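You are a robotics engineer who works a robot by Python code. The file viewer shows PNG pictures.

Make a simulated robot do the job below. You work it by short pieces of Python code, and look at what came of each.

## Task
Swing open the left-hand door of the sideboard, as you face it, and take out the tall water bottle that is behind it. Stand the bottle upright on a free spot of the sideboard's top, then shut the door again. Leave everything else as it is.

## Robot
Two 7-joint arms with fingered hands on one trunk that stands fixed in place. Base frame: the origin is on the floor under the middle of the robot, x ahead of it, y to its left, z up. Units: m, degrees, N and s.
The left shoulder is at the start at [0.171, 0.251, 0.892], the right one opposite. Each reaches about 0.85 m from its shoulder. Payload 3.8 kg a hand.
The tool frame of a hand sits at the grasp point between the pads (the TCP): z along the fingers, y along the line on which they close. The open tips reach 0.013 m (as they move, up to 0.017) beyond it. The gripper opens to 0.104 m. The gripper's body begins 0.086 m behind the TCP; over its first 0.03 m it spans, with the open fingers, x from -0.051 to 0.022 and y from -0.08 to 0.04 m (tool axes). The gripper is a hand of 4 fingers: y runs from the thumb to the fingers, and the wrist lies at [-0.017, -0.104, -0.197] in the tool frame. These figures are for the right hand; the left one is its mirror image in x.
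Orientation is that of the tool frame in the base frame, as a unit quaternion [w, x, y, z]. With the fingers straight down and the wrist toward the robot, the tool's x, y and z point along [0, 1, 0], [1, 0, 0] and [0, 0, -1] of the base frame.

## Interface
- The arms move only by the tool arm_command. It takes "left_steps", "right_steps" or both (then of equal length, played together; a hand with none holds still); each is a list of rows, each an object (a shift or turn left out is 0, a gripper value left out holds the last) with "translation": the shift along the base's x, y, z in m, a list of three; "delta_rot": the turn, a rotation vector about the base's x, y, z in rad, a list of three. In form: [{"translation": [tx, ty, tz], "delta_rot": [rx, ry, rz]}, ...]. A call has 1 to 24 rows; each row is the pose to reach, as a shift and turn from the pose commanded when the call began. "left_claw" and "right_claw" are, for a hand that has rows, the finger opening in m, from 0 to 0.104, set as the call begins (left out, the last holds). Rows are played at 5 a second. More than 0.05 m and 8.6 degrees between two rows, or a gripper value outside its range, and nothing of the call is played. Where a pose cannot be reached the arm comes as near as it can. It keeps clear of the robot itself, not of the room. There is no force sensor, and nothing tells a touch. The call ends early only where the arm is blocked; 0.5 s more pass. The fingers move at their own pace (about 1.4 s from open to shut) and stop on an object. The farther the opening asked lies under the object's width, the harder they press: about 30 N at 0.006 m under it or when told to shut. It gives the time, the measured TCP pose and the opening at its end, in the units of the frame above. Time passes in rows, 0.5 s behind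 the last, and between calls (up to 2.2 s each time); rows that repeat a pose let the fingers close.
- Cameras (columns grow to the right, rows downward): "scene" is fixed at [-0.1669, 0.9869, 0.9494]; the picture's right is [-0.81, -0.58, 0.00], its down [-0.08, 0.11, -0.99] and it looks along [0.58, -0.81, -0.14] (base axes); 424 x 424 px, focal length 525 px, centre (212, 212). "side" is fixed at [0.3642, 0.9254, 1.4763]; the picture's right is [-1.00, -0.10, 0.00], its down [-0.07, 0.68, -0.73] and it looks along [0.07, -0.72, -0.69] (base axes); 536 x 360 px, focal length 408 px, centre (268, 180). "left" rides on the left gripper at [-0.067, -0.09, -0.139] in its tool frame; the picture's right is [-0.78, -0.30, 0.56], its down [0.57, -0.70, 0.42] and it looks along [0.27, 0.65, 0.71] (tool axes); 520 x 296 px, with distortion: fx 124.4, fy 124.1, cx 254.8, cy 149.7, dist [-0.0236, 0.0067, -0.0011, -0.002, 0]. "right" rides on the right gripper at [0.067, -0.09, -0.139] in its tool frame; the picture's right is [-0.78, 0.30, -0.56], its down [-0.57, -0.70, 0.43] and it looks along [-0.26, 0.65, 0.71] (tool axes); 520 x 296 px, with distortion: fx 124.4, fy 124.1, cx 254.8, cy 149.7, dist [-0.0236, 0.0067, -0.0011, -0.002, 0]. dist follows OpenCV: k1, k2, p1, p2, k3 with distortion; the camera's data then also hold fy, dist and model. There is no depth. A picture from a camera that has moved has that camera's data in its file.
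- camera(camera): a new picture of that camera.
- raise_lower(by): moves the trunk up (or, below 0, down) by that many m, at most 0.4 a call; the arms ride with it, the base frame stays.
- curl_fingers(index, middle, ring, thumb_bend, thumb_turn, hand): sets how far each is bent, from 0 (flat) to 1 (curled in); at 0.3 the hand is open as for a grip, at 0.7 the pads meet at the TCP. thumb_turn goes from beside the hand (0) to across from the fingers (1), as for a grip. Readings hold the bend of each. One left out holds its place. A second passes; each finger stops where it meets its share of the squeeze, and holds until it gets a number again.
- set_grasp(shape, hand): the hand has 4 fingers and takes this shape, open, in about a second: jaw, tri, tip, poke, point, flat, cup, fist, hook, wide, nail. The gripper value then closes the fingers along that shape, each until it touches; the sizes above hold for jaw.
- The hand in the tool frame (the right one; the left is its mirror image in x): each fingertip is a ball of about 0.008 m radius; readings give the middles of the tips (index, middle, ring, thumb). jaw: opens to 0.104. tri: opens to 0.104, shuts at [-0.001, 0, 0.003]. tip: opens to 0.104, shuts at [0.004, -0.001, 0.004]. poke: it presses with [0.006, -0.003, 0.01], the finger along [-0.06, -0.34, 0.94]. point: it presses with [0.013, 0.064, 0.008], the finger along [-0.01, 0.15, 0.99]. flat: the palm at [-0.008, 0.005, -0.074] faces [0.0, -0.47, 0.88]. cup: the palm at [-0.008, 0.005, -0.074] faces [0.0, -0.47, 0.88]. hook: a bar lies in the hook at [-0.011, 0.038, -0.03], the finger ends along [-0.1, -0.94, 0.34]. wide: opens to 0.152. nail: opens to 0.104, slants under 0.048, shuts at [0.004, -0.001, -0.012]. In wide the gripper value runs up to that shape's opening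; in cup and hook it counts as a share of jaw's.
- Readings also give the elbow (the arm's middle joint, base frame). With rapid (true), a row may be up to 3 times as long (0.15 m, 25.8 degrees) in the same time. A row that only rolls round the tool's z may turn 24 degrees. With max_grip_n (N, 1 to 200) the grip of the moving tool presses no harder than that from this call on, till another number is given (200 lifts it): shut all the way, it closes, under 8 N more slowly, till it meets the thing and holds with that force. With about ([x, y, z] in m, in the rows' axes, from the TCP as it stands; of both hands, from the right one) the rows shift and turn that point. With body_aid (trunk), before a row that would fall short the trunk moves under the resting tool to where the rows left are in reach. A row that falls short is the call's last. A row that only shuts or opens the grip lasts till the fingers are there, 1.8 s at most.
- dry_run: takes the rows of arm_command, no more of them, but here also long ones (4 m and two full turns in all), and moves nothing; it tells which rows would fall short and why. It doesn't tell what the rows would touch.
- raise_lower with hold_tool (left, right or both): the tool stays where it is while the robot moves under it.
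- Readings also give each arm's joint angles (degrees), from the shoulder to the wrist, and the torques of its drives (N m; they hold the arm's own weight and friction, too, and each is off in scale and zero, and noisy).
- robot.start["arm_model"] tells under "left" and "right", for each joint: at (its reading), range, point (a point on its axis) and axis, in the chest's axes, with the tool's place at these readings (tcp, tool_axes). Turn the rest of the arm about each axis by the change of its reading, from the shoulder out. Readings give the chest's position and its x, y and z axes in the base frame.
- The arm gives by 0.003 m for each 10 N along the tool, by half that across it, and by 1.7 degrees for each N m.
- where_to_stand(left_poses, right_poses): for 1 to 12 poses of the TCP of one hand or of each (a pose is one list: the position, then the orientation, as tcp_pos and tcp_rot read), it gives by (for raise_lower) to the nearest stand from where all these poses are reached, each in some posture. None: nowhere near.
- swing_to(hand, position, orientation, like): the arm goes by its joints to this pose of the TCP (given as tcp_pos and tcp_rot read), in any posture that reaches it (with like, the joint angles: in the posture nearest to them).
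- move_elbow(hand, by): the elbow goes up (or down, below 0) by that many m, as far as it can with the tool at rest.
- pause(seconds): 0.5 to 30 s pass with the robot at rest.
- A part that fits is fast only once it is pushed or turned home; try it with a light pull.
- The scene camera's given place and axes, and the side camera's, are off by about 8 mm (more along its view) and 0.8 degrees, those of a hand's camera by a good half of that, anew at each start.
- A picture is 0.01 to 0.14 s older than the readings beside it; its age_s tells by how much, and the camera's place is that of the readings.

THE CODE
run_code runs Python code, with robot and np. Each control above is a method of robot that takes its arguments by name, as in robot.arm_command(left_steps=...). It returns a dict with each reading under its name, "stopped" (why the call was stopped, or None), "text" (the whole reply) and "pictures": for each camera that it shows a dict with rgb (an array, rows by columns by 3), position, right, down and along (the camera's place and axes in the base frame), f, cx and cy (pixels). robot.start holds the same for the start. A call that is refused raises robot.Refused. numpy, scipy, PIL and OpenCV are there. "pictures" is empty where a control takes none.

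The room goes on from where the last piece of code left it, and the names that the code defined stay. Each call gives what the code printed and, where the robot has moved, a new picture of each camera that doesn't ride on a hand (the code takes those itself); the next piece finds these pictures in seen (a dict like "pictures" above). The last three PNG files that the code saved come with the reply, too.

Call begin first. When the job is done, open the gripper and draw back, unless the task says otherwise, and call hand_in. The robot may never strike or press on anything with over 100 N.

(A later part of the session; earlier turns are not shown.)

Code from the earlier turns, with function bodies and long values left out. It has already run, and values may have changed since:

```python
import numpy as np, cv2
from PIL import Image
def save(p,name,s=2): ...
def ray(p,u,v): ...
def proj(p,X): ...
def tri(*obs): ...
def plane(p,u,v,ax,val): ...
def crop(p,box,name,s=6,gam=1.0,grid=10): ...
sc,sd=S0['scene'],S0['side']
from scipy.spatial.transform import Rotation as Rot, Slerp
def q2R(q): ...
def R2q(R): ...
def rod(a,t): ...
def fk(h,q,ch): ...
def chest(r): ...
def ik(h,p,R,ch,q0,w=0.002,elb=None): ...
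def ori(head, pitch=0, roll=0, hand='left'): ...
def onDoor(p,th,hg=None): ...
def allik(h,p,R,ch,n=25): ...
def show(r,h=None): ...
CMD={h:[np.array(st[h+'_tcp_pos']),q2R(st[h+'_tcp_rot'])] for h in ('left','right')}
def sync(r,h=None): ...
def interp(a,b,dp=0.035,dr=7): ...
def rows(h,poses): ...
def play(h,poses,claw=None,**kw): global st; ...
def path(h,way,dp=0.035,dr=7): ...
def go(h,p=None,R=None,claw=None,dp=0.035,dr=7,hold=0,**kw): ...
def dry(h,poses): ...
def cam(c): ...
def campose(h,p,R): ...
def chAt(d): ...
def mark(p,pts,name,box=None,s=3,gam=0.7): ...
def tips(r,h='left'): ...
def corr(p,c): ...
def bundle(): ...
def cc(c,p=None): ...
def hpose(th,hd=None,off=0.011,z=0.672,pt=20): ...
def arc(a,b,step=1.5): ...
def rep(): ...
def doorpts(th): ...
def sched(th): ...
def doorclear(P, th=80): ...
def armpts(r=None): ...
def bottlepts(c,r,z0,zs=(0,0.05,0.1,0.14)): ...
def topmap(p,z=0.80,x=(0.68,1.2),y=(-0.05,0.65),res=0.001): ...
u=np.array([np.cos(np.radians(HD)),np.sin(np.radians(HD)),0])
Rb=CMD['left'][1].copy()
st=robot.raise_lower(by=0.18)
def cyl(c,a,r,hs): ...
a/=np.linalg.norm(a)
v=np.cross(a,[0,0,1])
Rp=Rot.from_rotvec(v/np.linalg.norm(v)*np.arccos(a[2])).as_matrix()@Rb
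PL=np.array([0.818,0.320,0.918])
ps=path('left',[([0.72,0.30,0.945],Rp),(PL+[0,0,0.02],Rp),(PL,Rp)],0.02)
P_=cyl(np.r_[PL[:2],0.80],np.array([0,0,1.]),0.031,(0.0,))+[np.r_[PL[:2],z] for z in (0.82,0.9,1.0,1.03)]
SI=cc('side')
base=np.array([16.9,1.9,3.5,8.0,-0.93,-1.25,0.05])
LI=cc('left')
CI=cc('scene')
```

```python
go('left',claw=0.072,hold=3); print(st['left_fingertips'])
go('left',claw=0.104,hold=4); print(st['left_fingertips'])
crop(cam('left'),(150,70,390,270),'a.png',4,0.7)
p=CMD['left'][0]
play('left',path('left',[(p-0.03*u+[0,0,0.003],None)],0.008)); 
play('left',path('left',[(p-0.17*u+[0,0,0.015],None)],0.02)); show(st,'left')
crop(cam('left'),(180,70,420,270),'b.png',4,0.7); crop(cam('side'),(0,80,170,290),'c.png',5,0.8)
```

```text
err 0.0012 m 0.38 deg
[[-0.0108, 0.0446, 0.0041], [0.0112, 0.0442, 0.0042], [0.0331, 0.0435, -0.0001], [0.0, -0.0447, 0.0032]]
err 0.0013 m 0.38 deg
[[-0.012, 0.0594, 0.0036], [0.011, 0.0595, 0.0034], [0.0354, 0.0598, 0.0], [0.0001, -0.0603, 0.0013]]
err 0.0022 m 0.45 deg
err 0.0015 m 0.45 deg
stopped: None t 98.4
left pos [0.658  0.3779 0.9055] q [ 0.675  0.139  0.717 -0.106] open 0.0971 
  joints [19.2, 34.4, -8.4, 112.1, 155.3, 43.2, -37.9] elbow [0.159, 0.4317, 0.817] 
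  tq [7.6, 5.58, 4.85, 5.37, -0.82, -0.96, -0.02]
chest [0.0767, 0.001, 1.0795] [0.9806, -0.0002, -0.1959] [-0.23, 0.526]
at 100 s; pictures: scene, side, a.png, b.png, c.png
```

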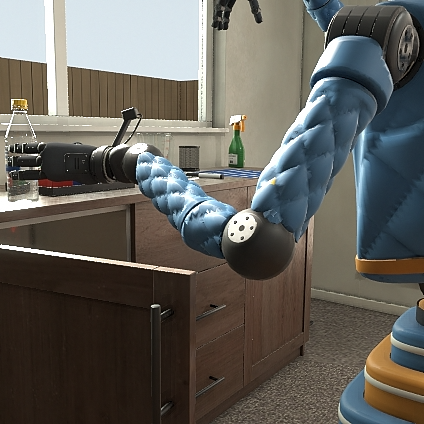

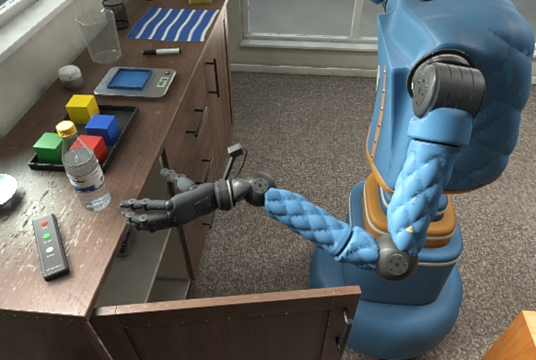

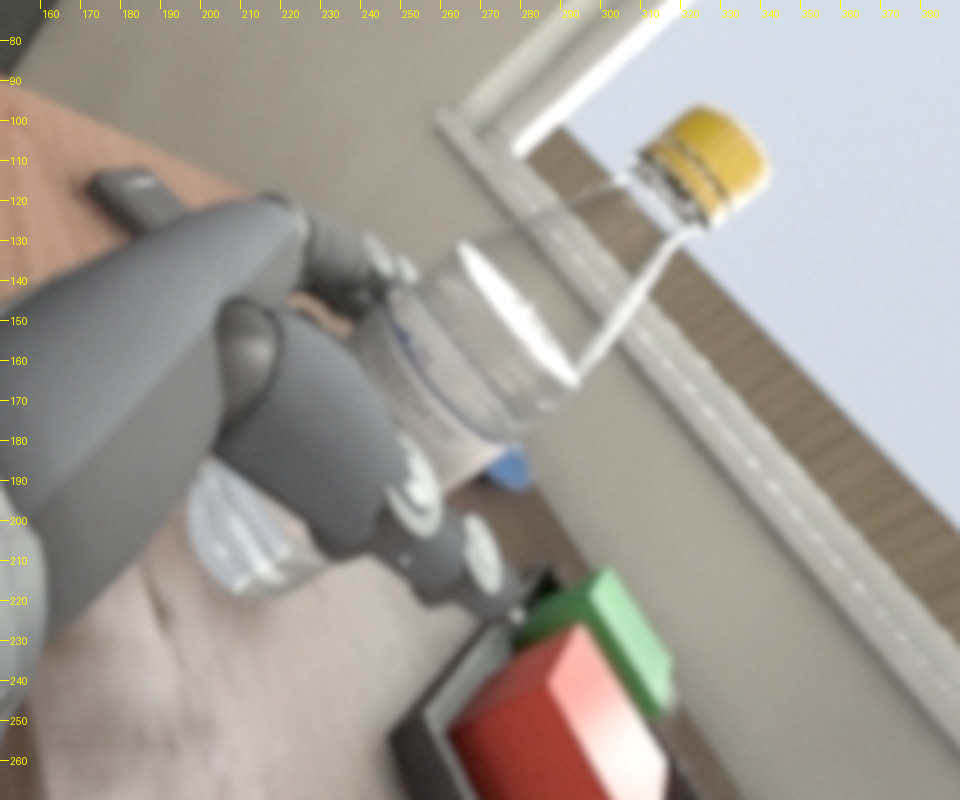

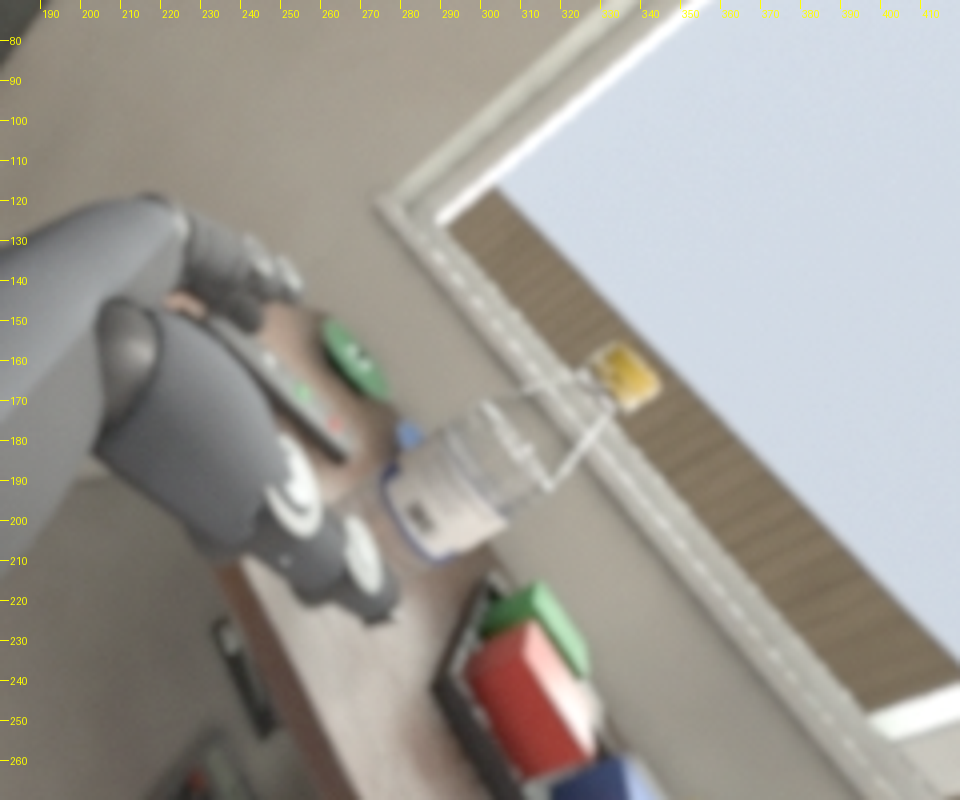

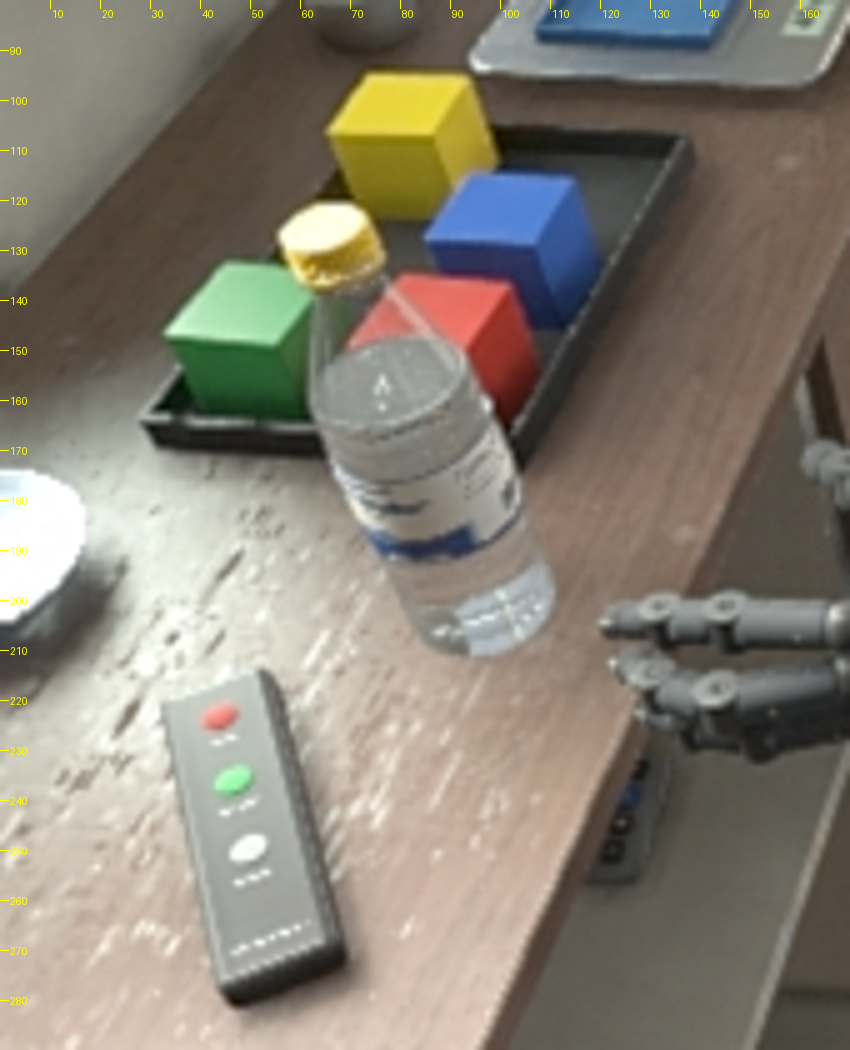

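```python
print(doorclear(armpts()))
go('left',[0.645,0.385,0.93],ori(-26,6),claw=0.04); print(doorclear(armpts()),st['left_elbow'])
st=robot.move_elbow(hand='left',by=0.14); show(st,'left'); print(doorclear(armpts()))
way=[([0.50,0.52,0.90],ori(-37,10)),([0.21,0.585,0.88],ori(-52,15))]
ps=path('left',way,0.04); dry('left',ps)
```

```text
0.078
err 0.0016 m 0.40 deg
0.129 [0.156, 0.5193, 0.9076]
stopped: None t 105.2
left pos [0.6458 0.3862 0.9319] q [ 0.654  0.169  0.722 -0.149] open 0.0395 
  joints [86.3, 74.4, -100.0, 116.4, 156.7, 56.8, 17.2] elbow [0.1986, 0.5541, 1.042] 
  tq [8.02, 1.33, 7.71, 0.28, -0.97, 0.31, -0.05]
chest [0.0756, 0.0006, 1.08] [0.9808, -0.0002, -0.1948] [-0.23, 0.526]
0.194
every row is in reach
left fingertips at the last pose, as now bent (base frame): [[0.235, 0.597, 0.888], [0.232, 0.601, 0.869], [0.227, 0.608, 0.85], [0.188, 0.564, 0.879]]
at 105 s; pictures: scene, side
```

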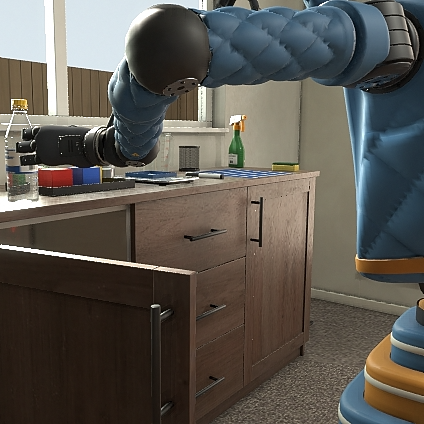

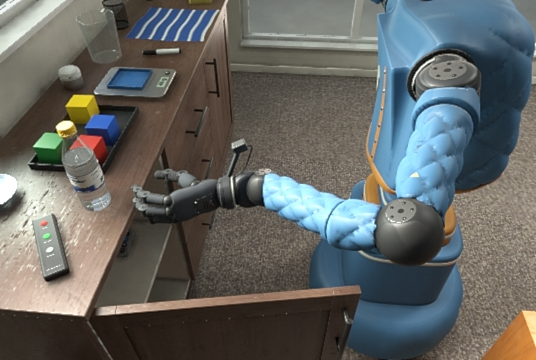

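```python
play('left',ps); show(st,'left'); print(doorclear(armpts()))
ps=path('left',[([0.21,0.585,0.672],ori(-52,20))],0.03); dry('left',ps)
play('left',ps); show(st,'left')
l=cc('left'); s_=cc('side'); c_=cc('scene')
mark(l,doorpts(80),'a.png',(200,90,400,240),5)
mark(s_,doorpts(80),'b.png',(300,270,400,360),8)
mark(c_,doorpts(80),'c.png',(120,255,220,424),5)
```

```text
err 0.0014 m 0.23 deg
stopped: None t 108.9
left pos [0.2104 0.5857 0.8811] q [ 0.548  0.349  0.712 -0.266] open 0.0396 
  joints [63.3, 126.9, -122.8, 96.1, 43.8, 71.8, 110.0] elbow [-0.0551, 0.5225, 1.1705] 
  tq [-4.39, 8.42, 3.43, -1.88, 0.62, 0.8, -0.09]
chest [0.0752, 0.0011, 1.0773] [0.9807, -0.0002, -0.1957] [-0.23, 0.526]
0.139
every row is in reach
left fingertips at the last pose, as now bent (base frame): [[0.236, 0.596, 0.68], [0.232, 0.602, 0.661], [0.225, 0.61, 0.642], [0.188, 0.564, 0.671]]
err 0.0023 m 0.35 deg
stopped: None t 111.0
left pos [0.2097 0.584  0.674 ] q [ 0.517  0.361  0.735 -0.25 ] open 0.0396 
  joints [36.0, 77.5, -140.4, 66.1, 89.2, 99.5, 87.9] elbow [0.1056, 0.562, 0.9856] 
  tq [-0.56, 14.01, -1.88, -1.29, 0.14, 0.95, -0.1]
chest [0.0763, 0.0011, 1.0781] [0.9805, -0.0002, -0.1967] [-0.23, 0.526]
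at 111 s; pictures: scene, side, a.png, b.png, c.png
```

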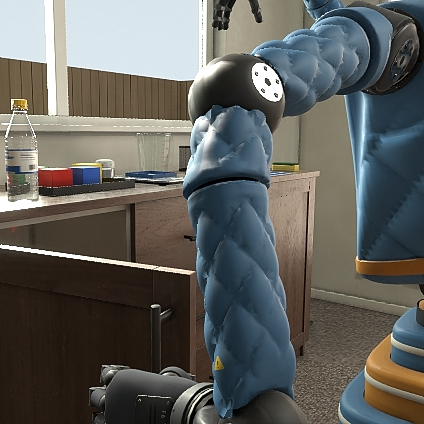

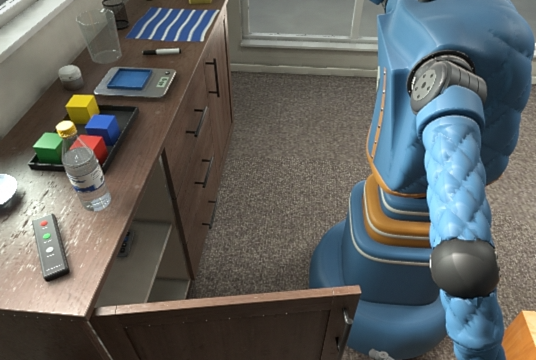

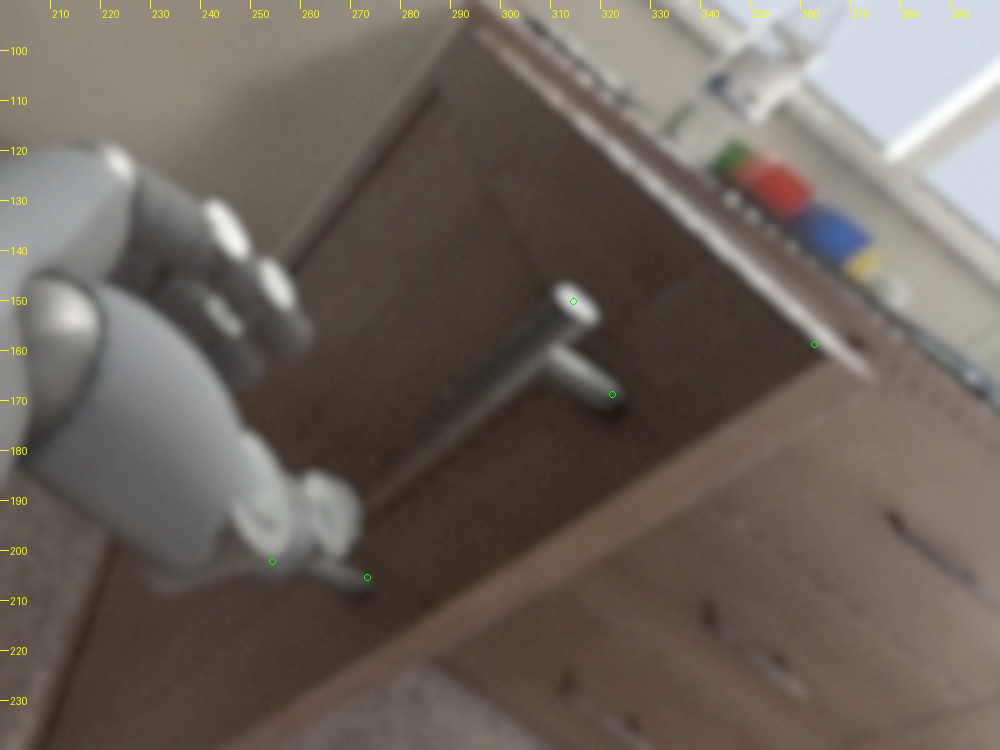

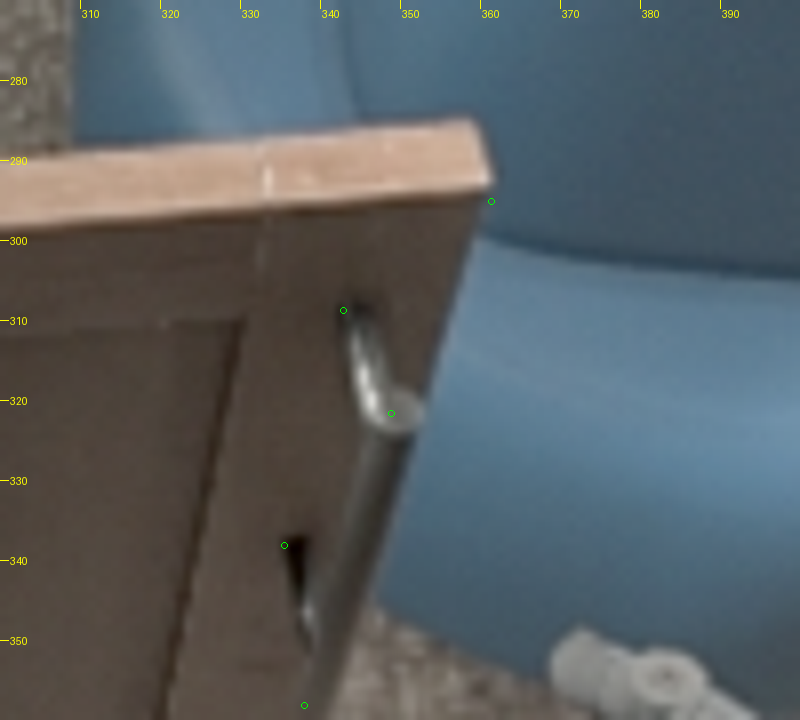

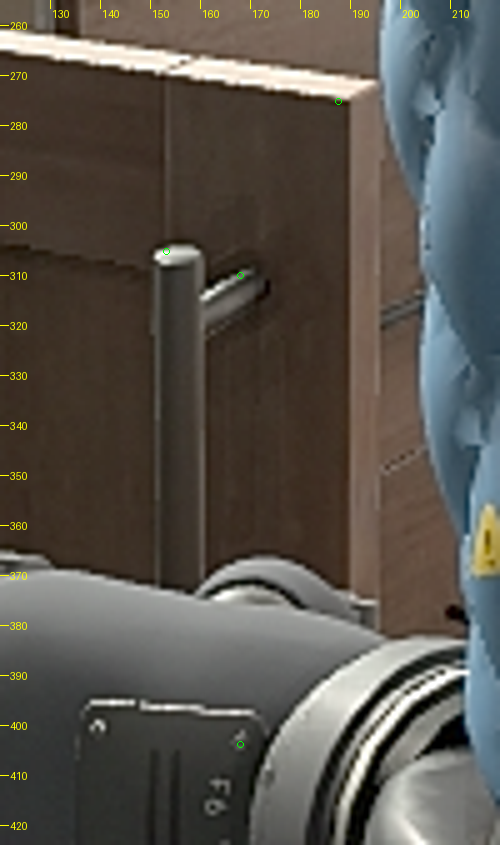

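```python
p,R=hpose(79.9,hd=-52,off=0.007); p=p+[-0.001,-0.001,0]
go('left',p,R,claw=0.036,dp=0.01)
mark(cc('left'),doorpts(80),'a.png',(200,90,400,240),4)
go('left',claw=0.0,hold=4,max_grip_n=18); rep()
mark(cc('left'),doorpts(80),'b.png',(200,90,400,240),4)
ps=[hpose(t,off=0.016) for t in np.arange(79,2,-3.5)]
dry('left',ps)
```

```text
err 0.0006 m 0.23 deg
err 0.0019 m 0.19 deg
err tool [-0.0014 -0.0001  0.0012] rot [-0.0492 -0.1168 -0.1475] tips [[-0.007, 0.0025, 0.0044], [0.0111, 0.0021, 0.002], [0.0303, 0.0082, 0.001], [0.0016, -0.0065, 0.0012]] 0.0001
stopped: None t 115.3
left pos [0.2538 0.5249 0.6729] q [ 0.516  0.36   0.735 -0.252] open 0.0001 
  joints [37.2, 83.8, -126.5, 82.5, 80.5, 85.0, 77.6] elbow [0.1026, 0.5705, 1.0152] 
  tq [-1.07, 13.34, -1.72, -0.81, -0.36, 0.8, -0.07]
chest [0.0768, 0.0006, 1.078] [0.9808, -0.0003, -0.1952] [-0.23, 0.526]
every row is in reach
left fingertips at the last pose, as now bent (base frame): [[0.675, 0.099, 0.678], [0.667, 0.1, 0.661], [0.66, 0.106, 0.644], [0.669, 0.091, 0.671]]
at 115 s; pictures: scene, side, a.png, b.png
```

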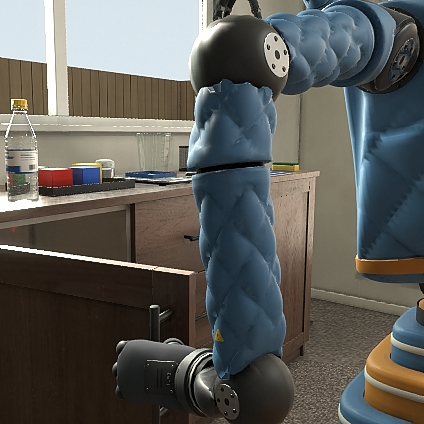

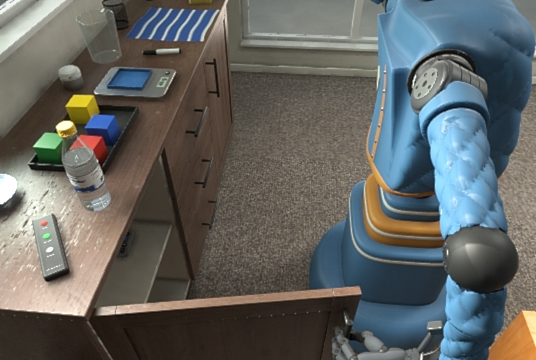

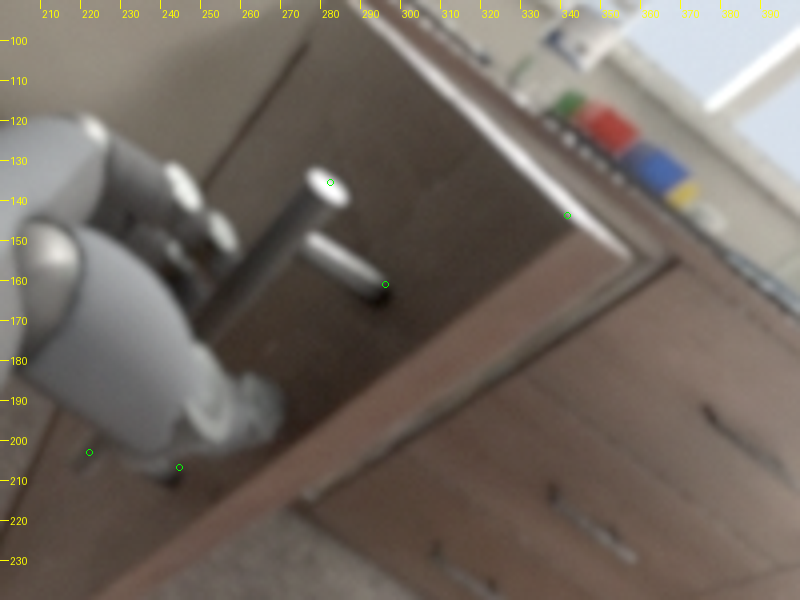

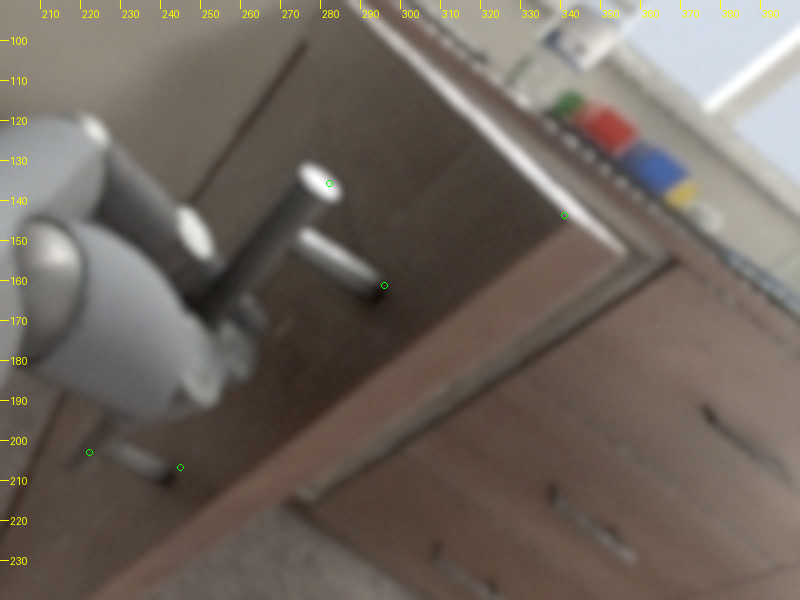

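```python
ths=[79.7,79.3,78.6,77.7]+list(np.arange(76.5,48,-1.5))+[47,46.2,45.6,45.2,45]
ok=play('left',[hpose(t,off=0.015) for t in ths[:24]]) and play('left',[hpose(t,off=0.015) for t in ths[24:]]); rep()
mark(cc('left'),doorpts(45),'a.png',(200,90,400,240),4)
e=np.linalg.norm(np.array(st['left_tcp_pos'])-CMD['left'][0])
if ok and e<0.004:
    ths=[44.5,43.6,42.4]+list(np.arange(41,8,-1.5))+[7,6,5.2,4.6,4.2,4]
    ps=[hpose(t,off=0.015) for t in ths]
    play('left',ps[:16]) and play('left',ps[16:]); rep()
    mark(cc('left'),doorpts(4),'b.png',(200,90,400,240),4)
```

```text
err 0.0018 m 0.30 deg
err 0.0018 m 0.26 deg
err tool [-0.0011 -0.0012  0.0008] rot [ 0.1174 -0.2221 -0.0613] tips [[-0.007, 0.0031, 0.0041], [0.011, 0.0033, 0.0019], [0.0307, 0.0035, -0.0008], [0.0012, -0.0047, 0.0011]] 0.0001
stopped: None t 122.0
left pos [0.3785 0.2533 0.6728] q [ 0.553  0.224  0.787 -0.155] open 0.0001 
  joints [36.3, 57.9, -107.4, 120.7, 120.4, 91.4, 18.6] elbow [0.1691, 0.5103, 0.8963] 
  tq [3.37, 5.46, 1.71, 4.12, -1.04, 0.39, -0.01]
chest [0.0763, 0.001, 1.0786] [0.9807, -0.0001, -0.1954] [-0.23, 0.526]
err 0.0019 m 0.56 deg
err 0.0033 m 0.66 deg
err tool [-0.0026  0.0005  0.002 ] rot [ 0.5058 -0.3838  0.1975] tips [[-0.007, 0.0031, 0.0041], [0.0112, 0.0023, 0.003], [0.0301, 0.0022, -0.0009], [0.0011, -0.0048, 0.0012]] 0.0001
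stopped: None t 129.2
left pos [0.6838 0.0967 0.6737] q [ 0.576  0.025  0.817 -0.012] open 0.0001 
  joints [50.2, -1.6, -70.7, 52.6, 142.1, 84.5, 3.7] elbow [0.3033, 0.2154, 0.8344] 
  tq [9.1, -7.28, 1.09, 5.32, -0.62, 0.05, -0.22]
chest [0.0779, -0.0011, 1.0802] [0.9805, 0.0, -0.1966] [-0.23, 0.526]
at 129 s; pictures: scene, side, a.png, b.png
```

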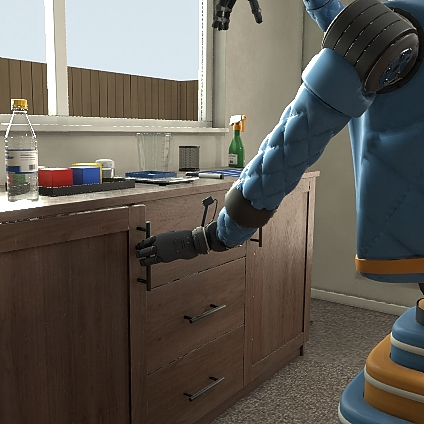

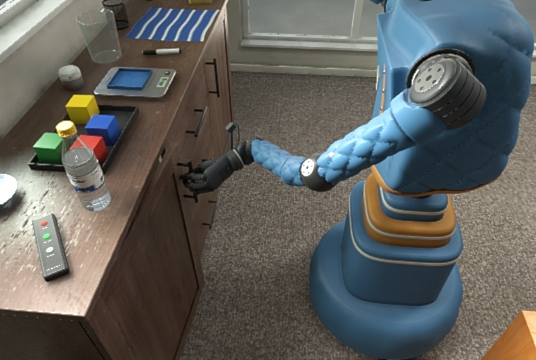

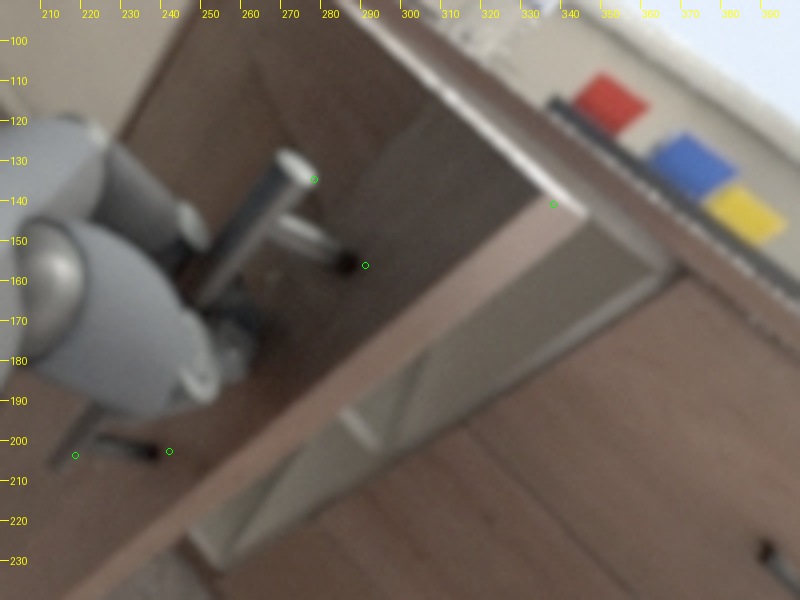

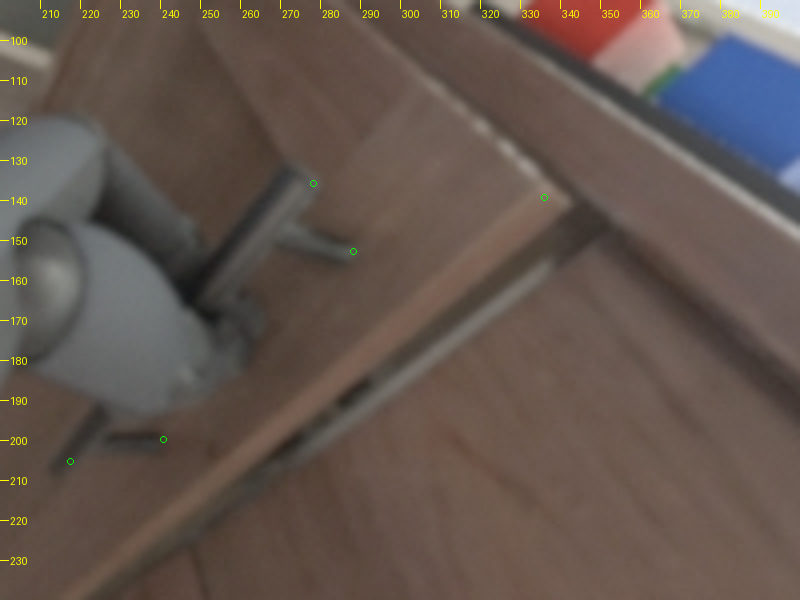

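```python
def shift(p0,p1,box,m=8):
    a=cv2.cvtColor(p0['rgb'],cv2.COLOR_RGB2GRAY); b=cv2.cvtColor(p1['rgb'],cv2.COLOR_RGB2GRAY); s=8
    t=cv2.resize(a[box[1]:box[3],box[0]:box[2]],None,fx=s,fy=s,interpolation=cv2.INTER_CUBIC)
    w=cv2.resize(b[box[1]-m:box[3]+m,box[0]-m:box[2]+m],None,fx=s,fy=s,interpolation=cv2.INTER_CUBIC)
    _,v,_,l=cv2.minMaxLoc(cv2.matchTemplate(w,t,cv2.TM_CCOEFF_NORMED)); return l[0]/s-m,l[1]/s-m,round(v,2)
def doorshift(): return shift(sd,cam('side'),(160,154,181,167)), shift(sc,cam('scene'),(122,272,143,291))
go('left',[0.708,0.0945,0.672],ori(0,20),dp=0.004,dr=0.8); rep(); print(doorshift())
for x in (0.713,0.717,0.720,0.722,0.724):
    go('left',[x,0.0945,0.672],ori(0,20),dp=0.002); d=doorshift()
    print(x,st['left_tcp_pos'],st['left_joint torques'],d)
    if abs(d[0][0])<0.15 and abs(d[1][0])<0.2: break
mark(cc('left'),doorpts(0),'a.png',(200,90,400,240),4)
```

```text
err 0.0031 m 0.55 deg
err tool [-0.0011 -0.0001  0.0029] rot [ 0.4507 -0.2094 -0.244 ] tips [[-0.007, 0.0031, 0.0041], [0.0112, 0.0023, 0.003], [0.0301, 0.0022, -0.0009], [0.0011, -0.0048, 0.0012]] 0.0001
stopped: None t 131.0
left pos [0.7111 0.0944 0.672 ] q [0.575 0.004 0.818 0.002] open 0.0001 
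  joints [56.3, -9.5, -73.5, 34.3, 147.0, 79.8, 9.2] elbow [0.3164, 0.1684, 0.8616] 
  tq [9.88, -9.39, 0.73, 4.46, -0.59, 0.51, -0.1]
chest [0.0782, -0.0012, 1.0806] [0.9805, 0.0001, -0.1966] [-0.23, 0.526]
((3.75, 0.375, 0.92), (3.25, 0.75, 0.85))
err 0.0028 m 0.61 deg
0.713 [0.7157, 0.094, 0.6722] [9.73, -9.02, 0.75, 4.23, -0.4, 0.12, -0.24] ((2.5, 0.25, 0.94), (2.125, 0.375, 0.88))
err 0.0018 m 0.61 deg
0.717 [0.7187, 0.0939, 0.6718] [10.69, -8.75, 0.97, 3.81, -0.56, -0.25, -0.16] ((1.75, 0.125, 0.94), (1.75, 0.25, 0.9))
err 0.0023 m 0.42 deg
0.72 [0.722, 0.0935, 0.6724] [12.13, -8.62, 0.88, 4.28, -0.84, -0.5, -0.34] ((0.375, 0.0, 0.96), (0.25, 0.0, 0.95))
err 0.0028 m 0.52 deg
0.722 [0.7235, 0.0924, 0.673] [11.77, -9.39, 0.77, 4.1, -0.68, -1.42, -0.35] ((0.125, 0.0, 0.97), (0.0, 0.0, 0.98))
at 134 s; pictures: scene, side, a.png
```

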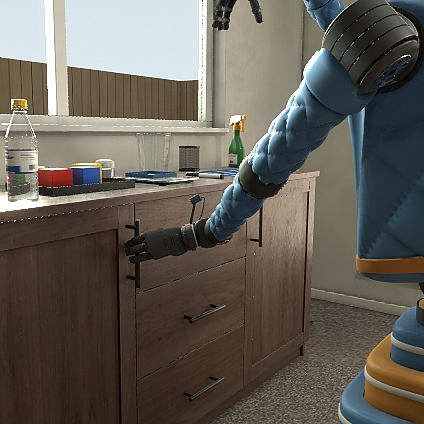

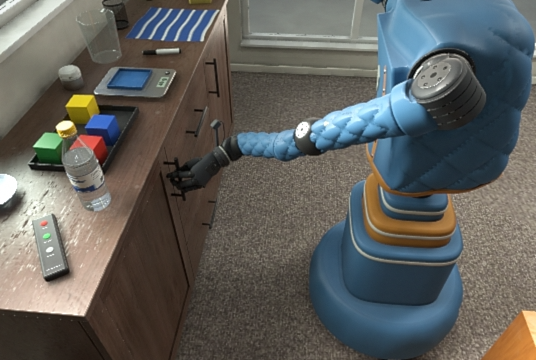

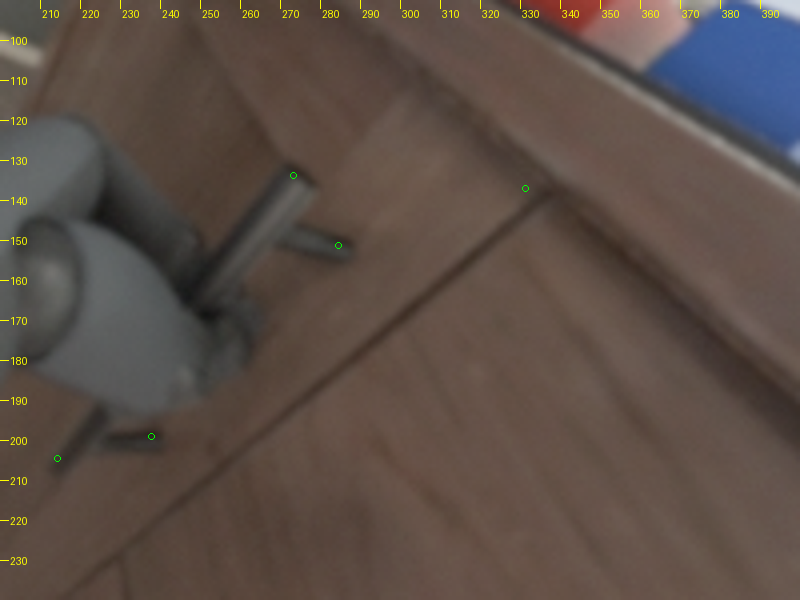

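```python
R=ori(0,20)
play('left',[(np.array([x,0.0935,0.672]),R) for x in (0.721,0.719,0.717,0.716,0.716)],claw=0.045); print(st['left_fingertips'],doorshift())
go('left',[0.67,0.0935,0.672],R,dp=0.01); print(doorshift())
go('left',[0.56,0.20,0.72],ori(-15,20),claw=0.104,max_grip_n=200); show(st,'left'); 
st=robot.pause(seconds=3); print(doorshift())
a=cam('side'); b=cam('scene')
Image.fromarray(np.hstack([sd['rgb'][:,:270],a['rgb'][:,:270]])).resize((1350,900),Image.LANCZOS).save('a.png')
Image.fromarray(np.hstack([sc['rgb'][80:,:330],b['rgb'][80:,:330]])).resize((1320,688),Image.LANCZOS).save('b.png')
save(cam('right'),'c.png',2.5)
```

```text
err 0.0025 m 0.42 deg
[[-0.0098, 0.0301, 0.004], [0.0112, 0.0296, 0.0036], [0.0318, 0.0312, -0.0008], [0.0003, -0.0311, 0.0028]] ((0.0, 0.0, 0.91), (0.0, -0.125, 0.98))
err 0.0011 m 0.26 deg
((0.125, 0.0, 0.98), (0.0, 0.0, 0.98))
err 0.0017 m 0.26 deg
stopped: None t 139.0
left pos [0.5587 0.1991 0.7194] q [ 0.57   0.108  0.811 -0.074] open 0.0998 
  joints [35.6, 35.0, -71.1, 109.1, 139.8, 89.7, -6.7] elbow [0.2154, 0.4119, 0.825] 
  tq [7.99, 2.02, 4.8, 4.75, -1.21, 0.0, -0.09]
chest [0.0767, 0.0, 1.0788] [0.9806, -0.0002, -0.196] [-0.23, 0.526]
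((0.0, 0.0, 0.97), (0.0, 0.0, 0.98))
at 142 s; pictures: scene, side, a.png, b.png, c.png
```

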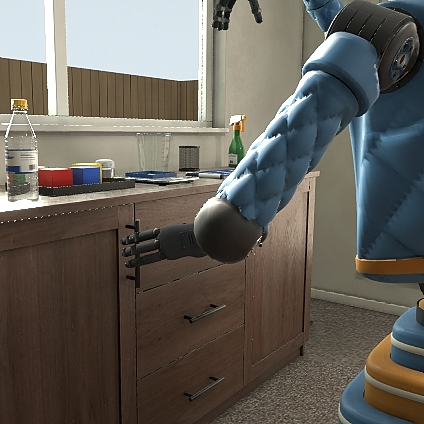

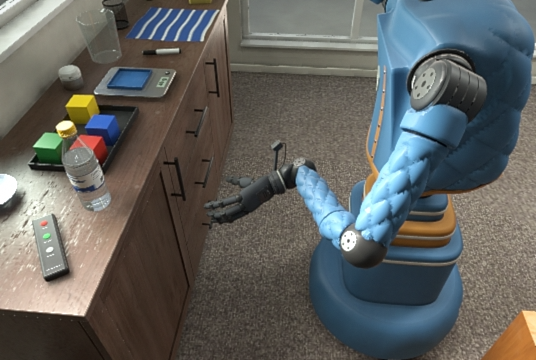

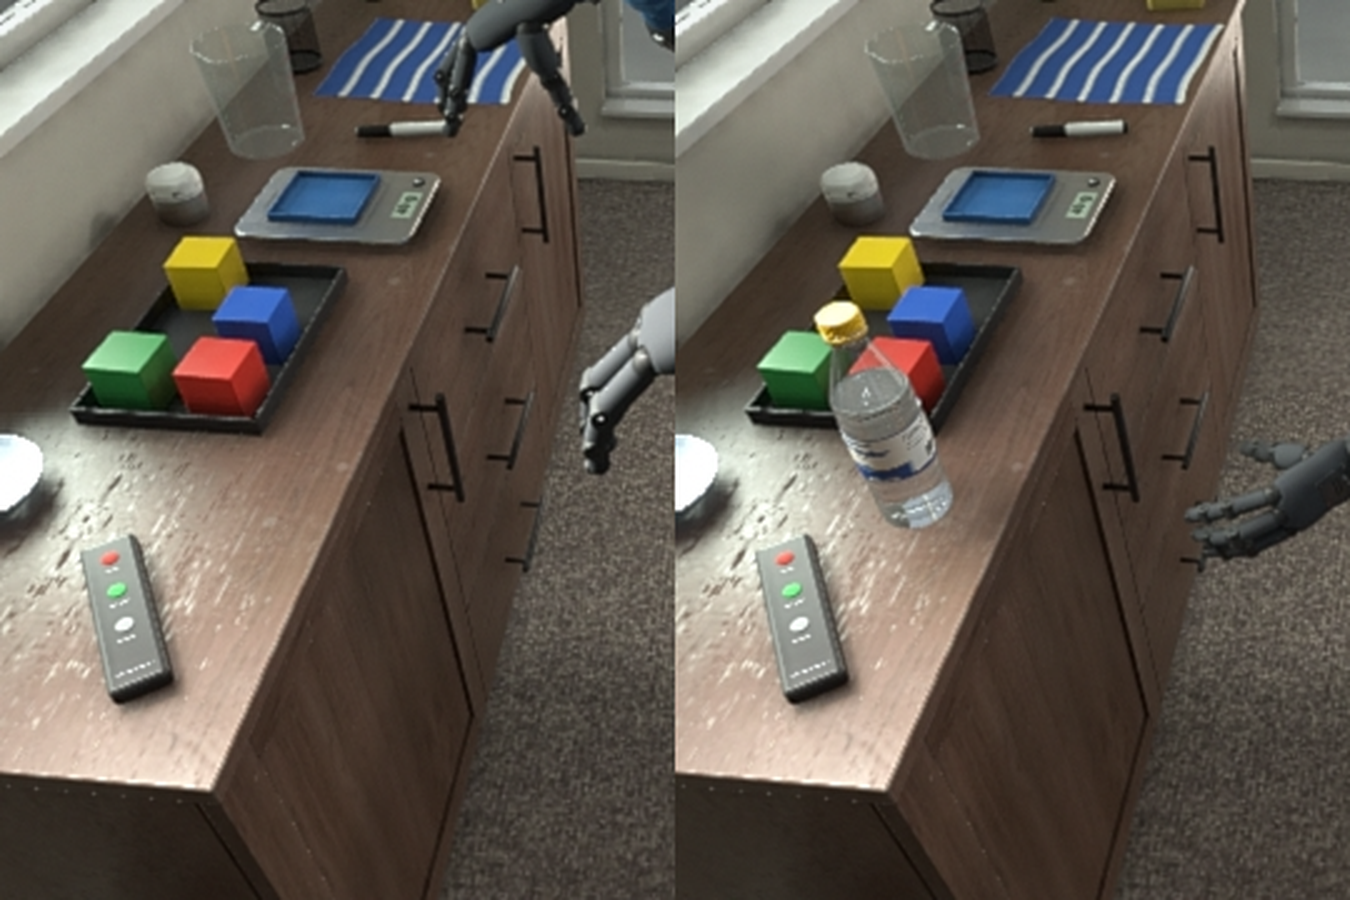

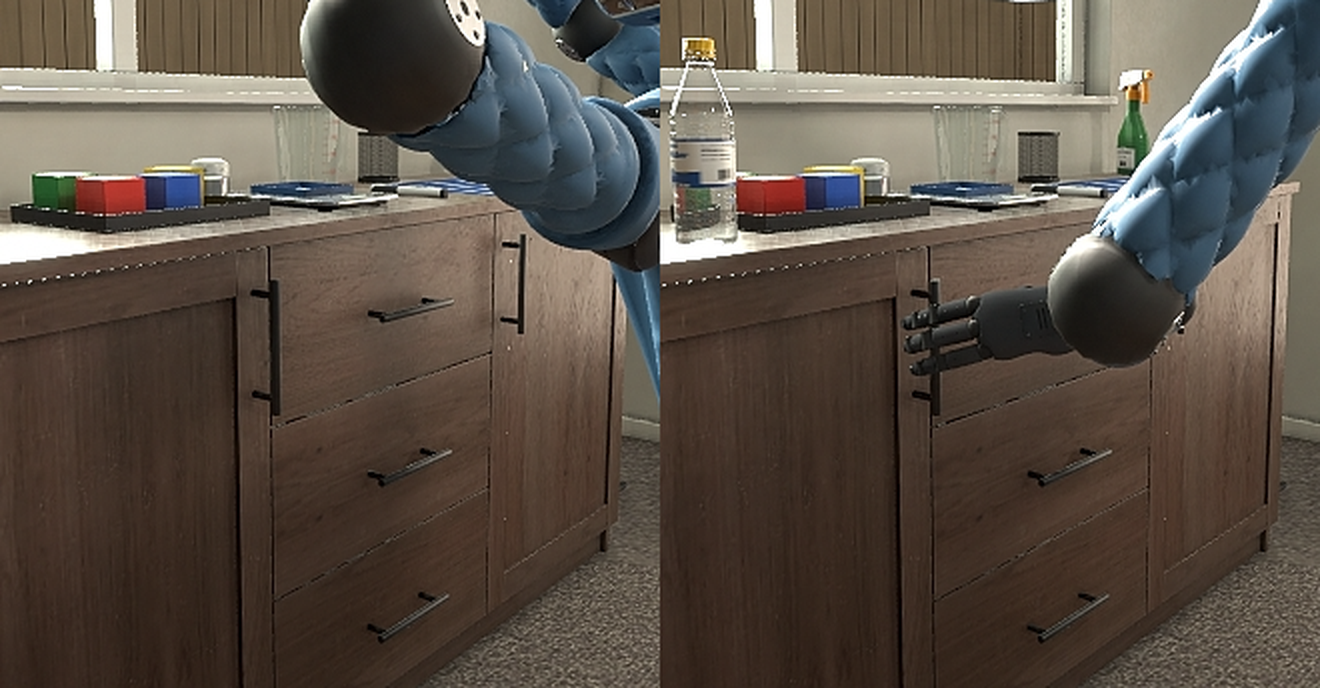

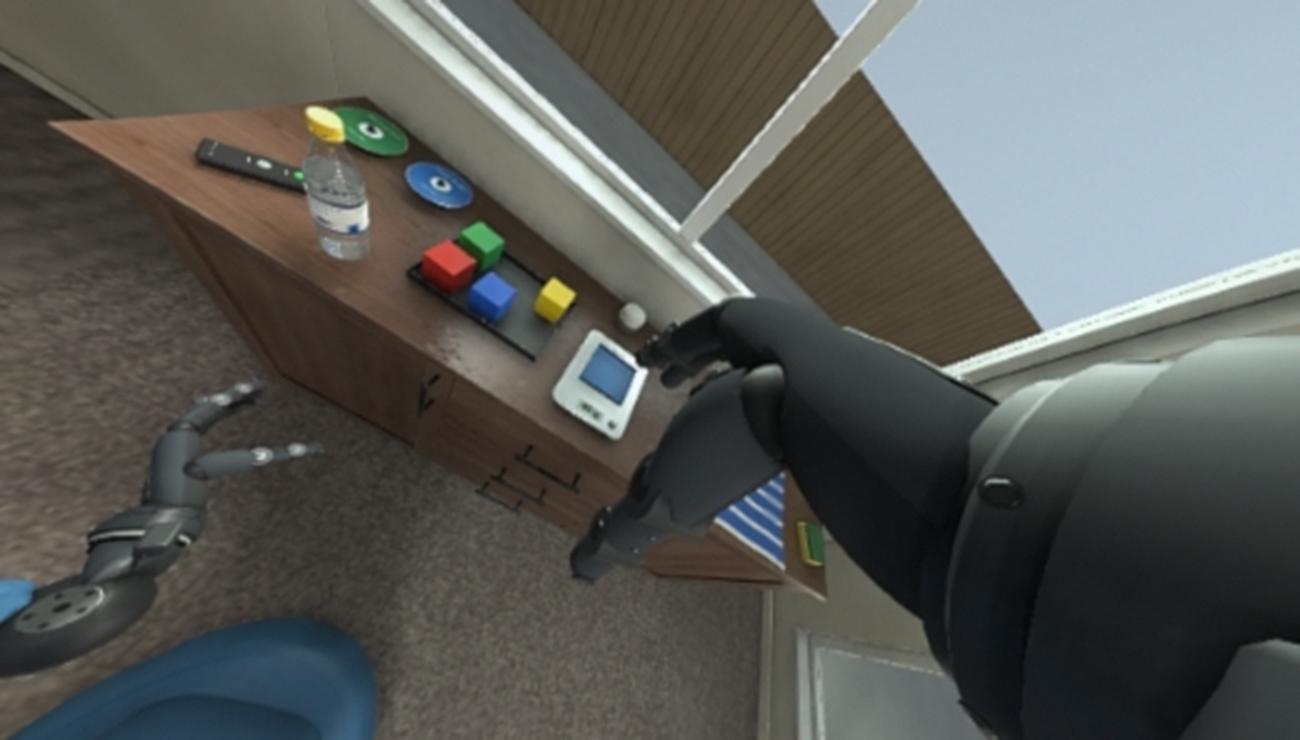

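Request:
hand_in()

```text
Handed in.
```

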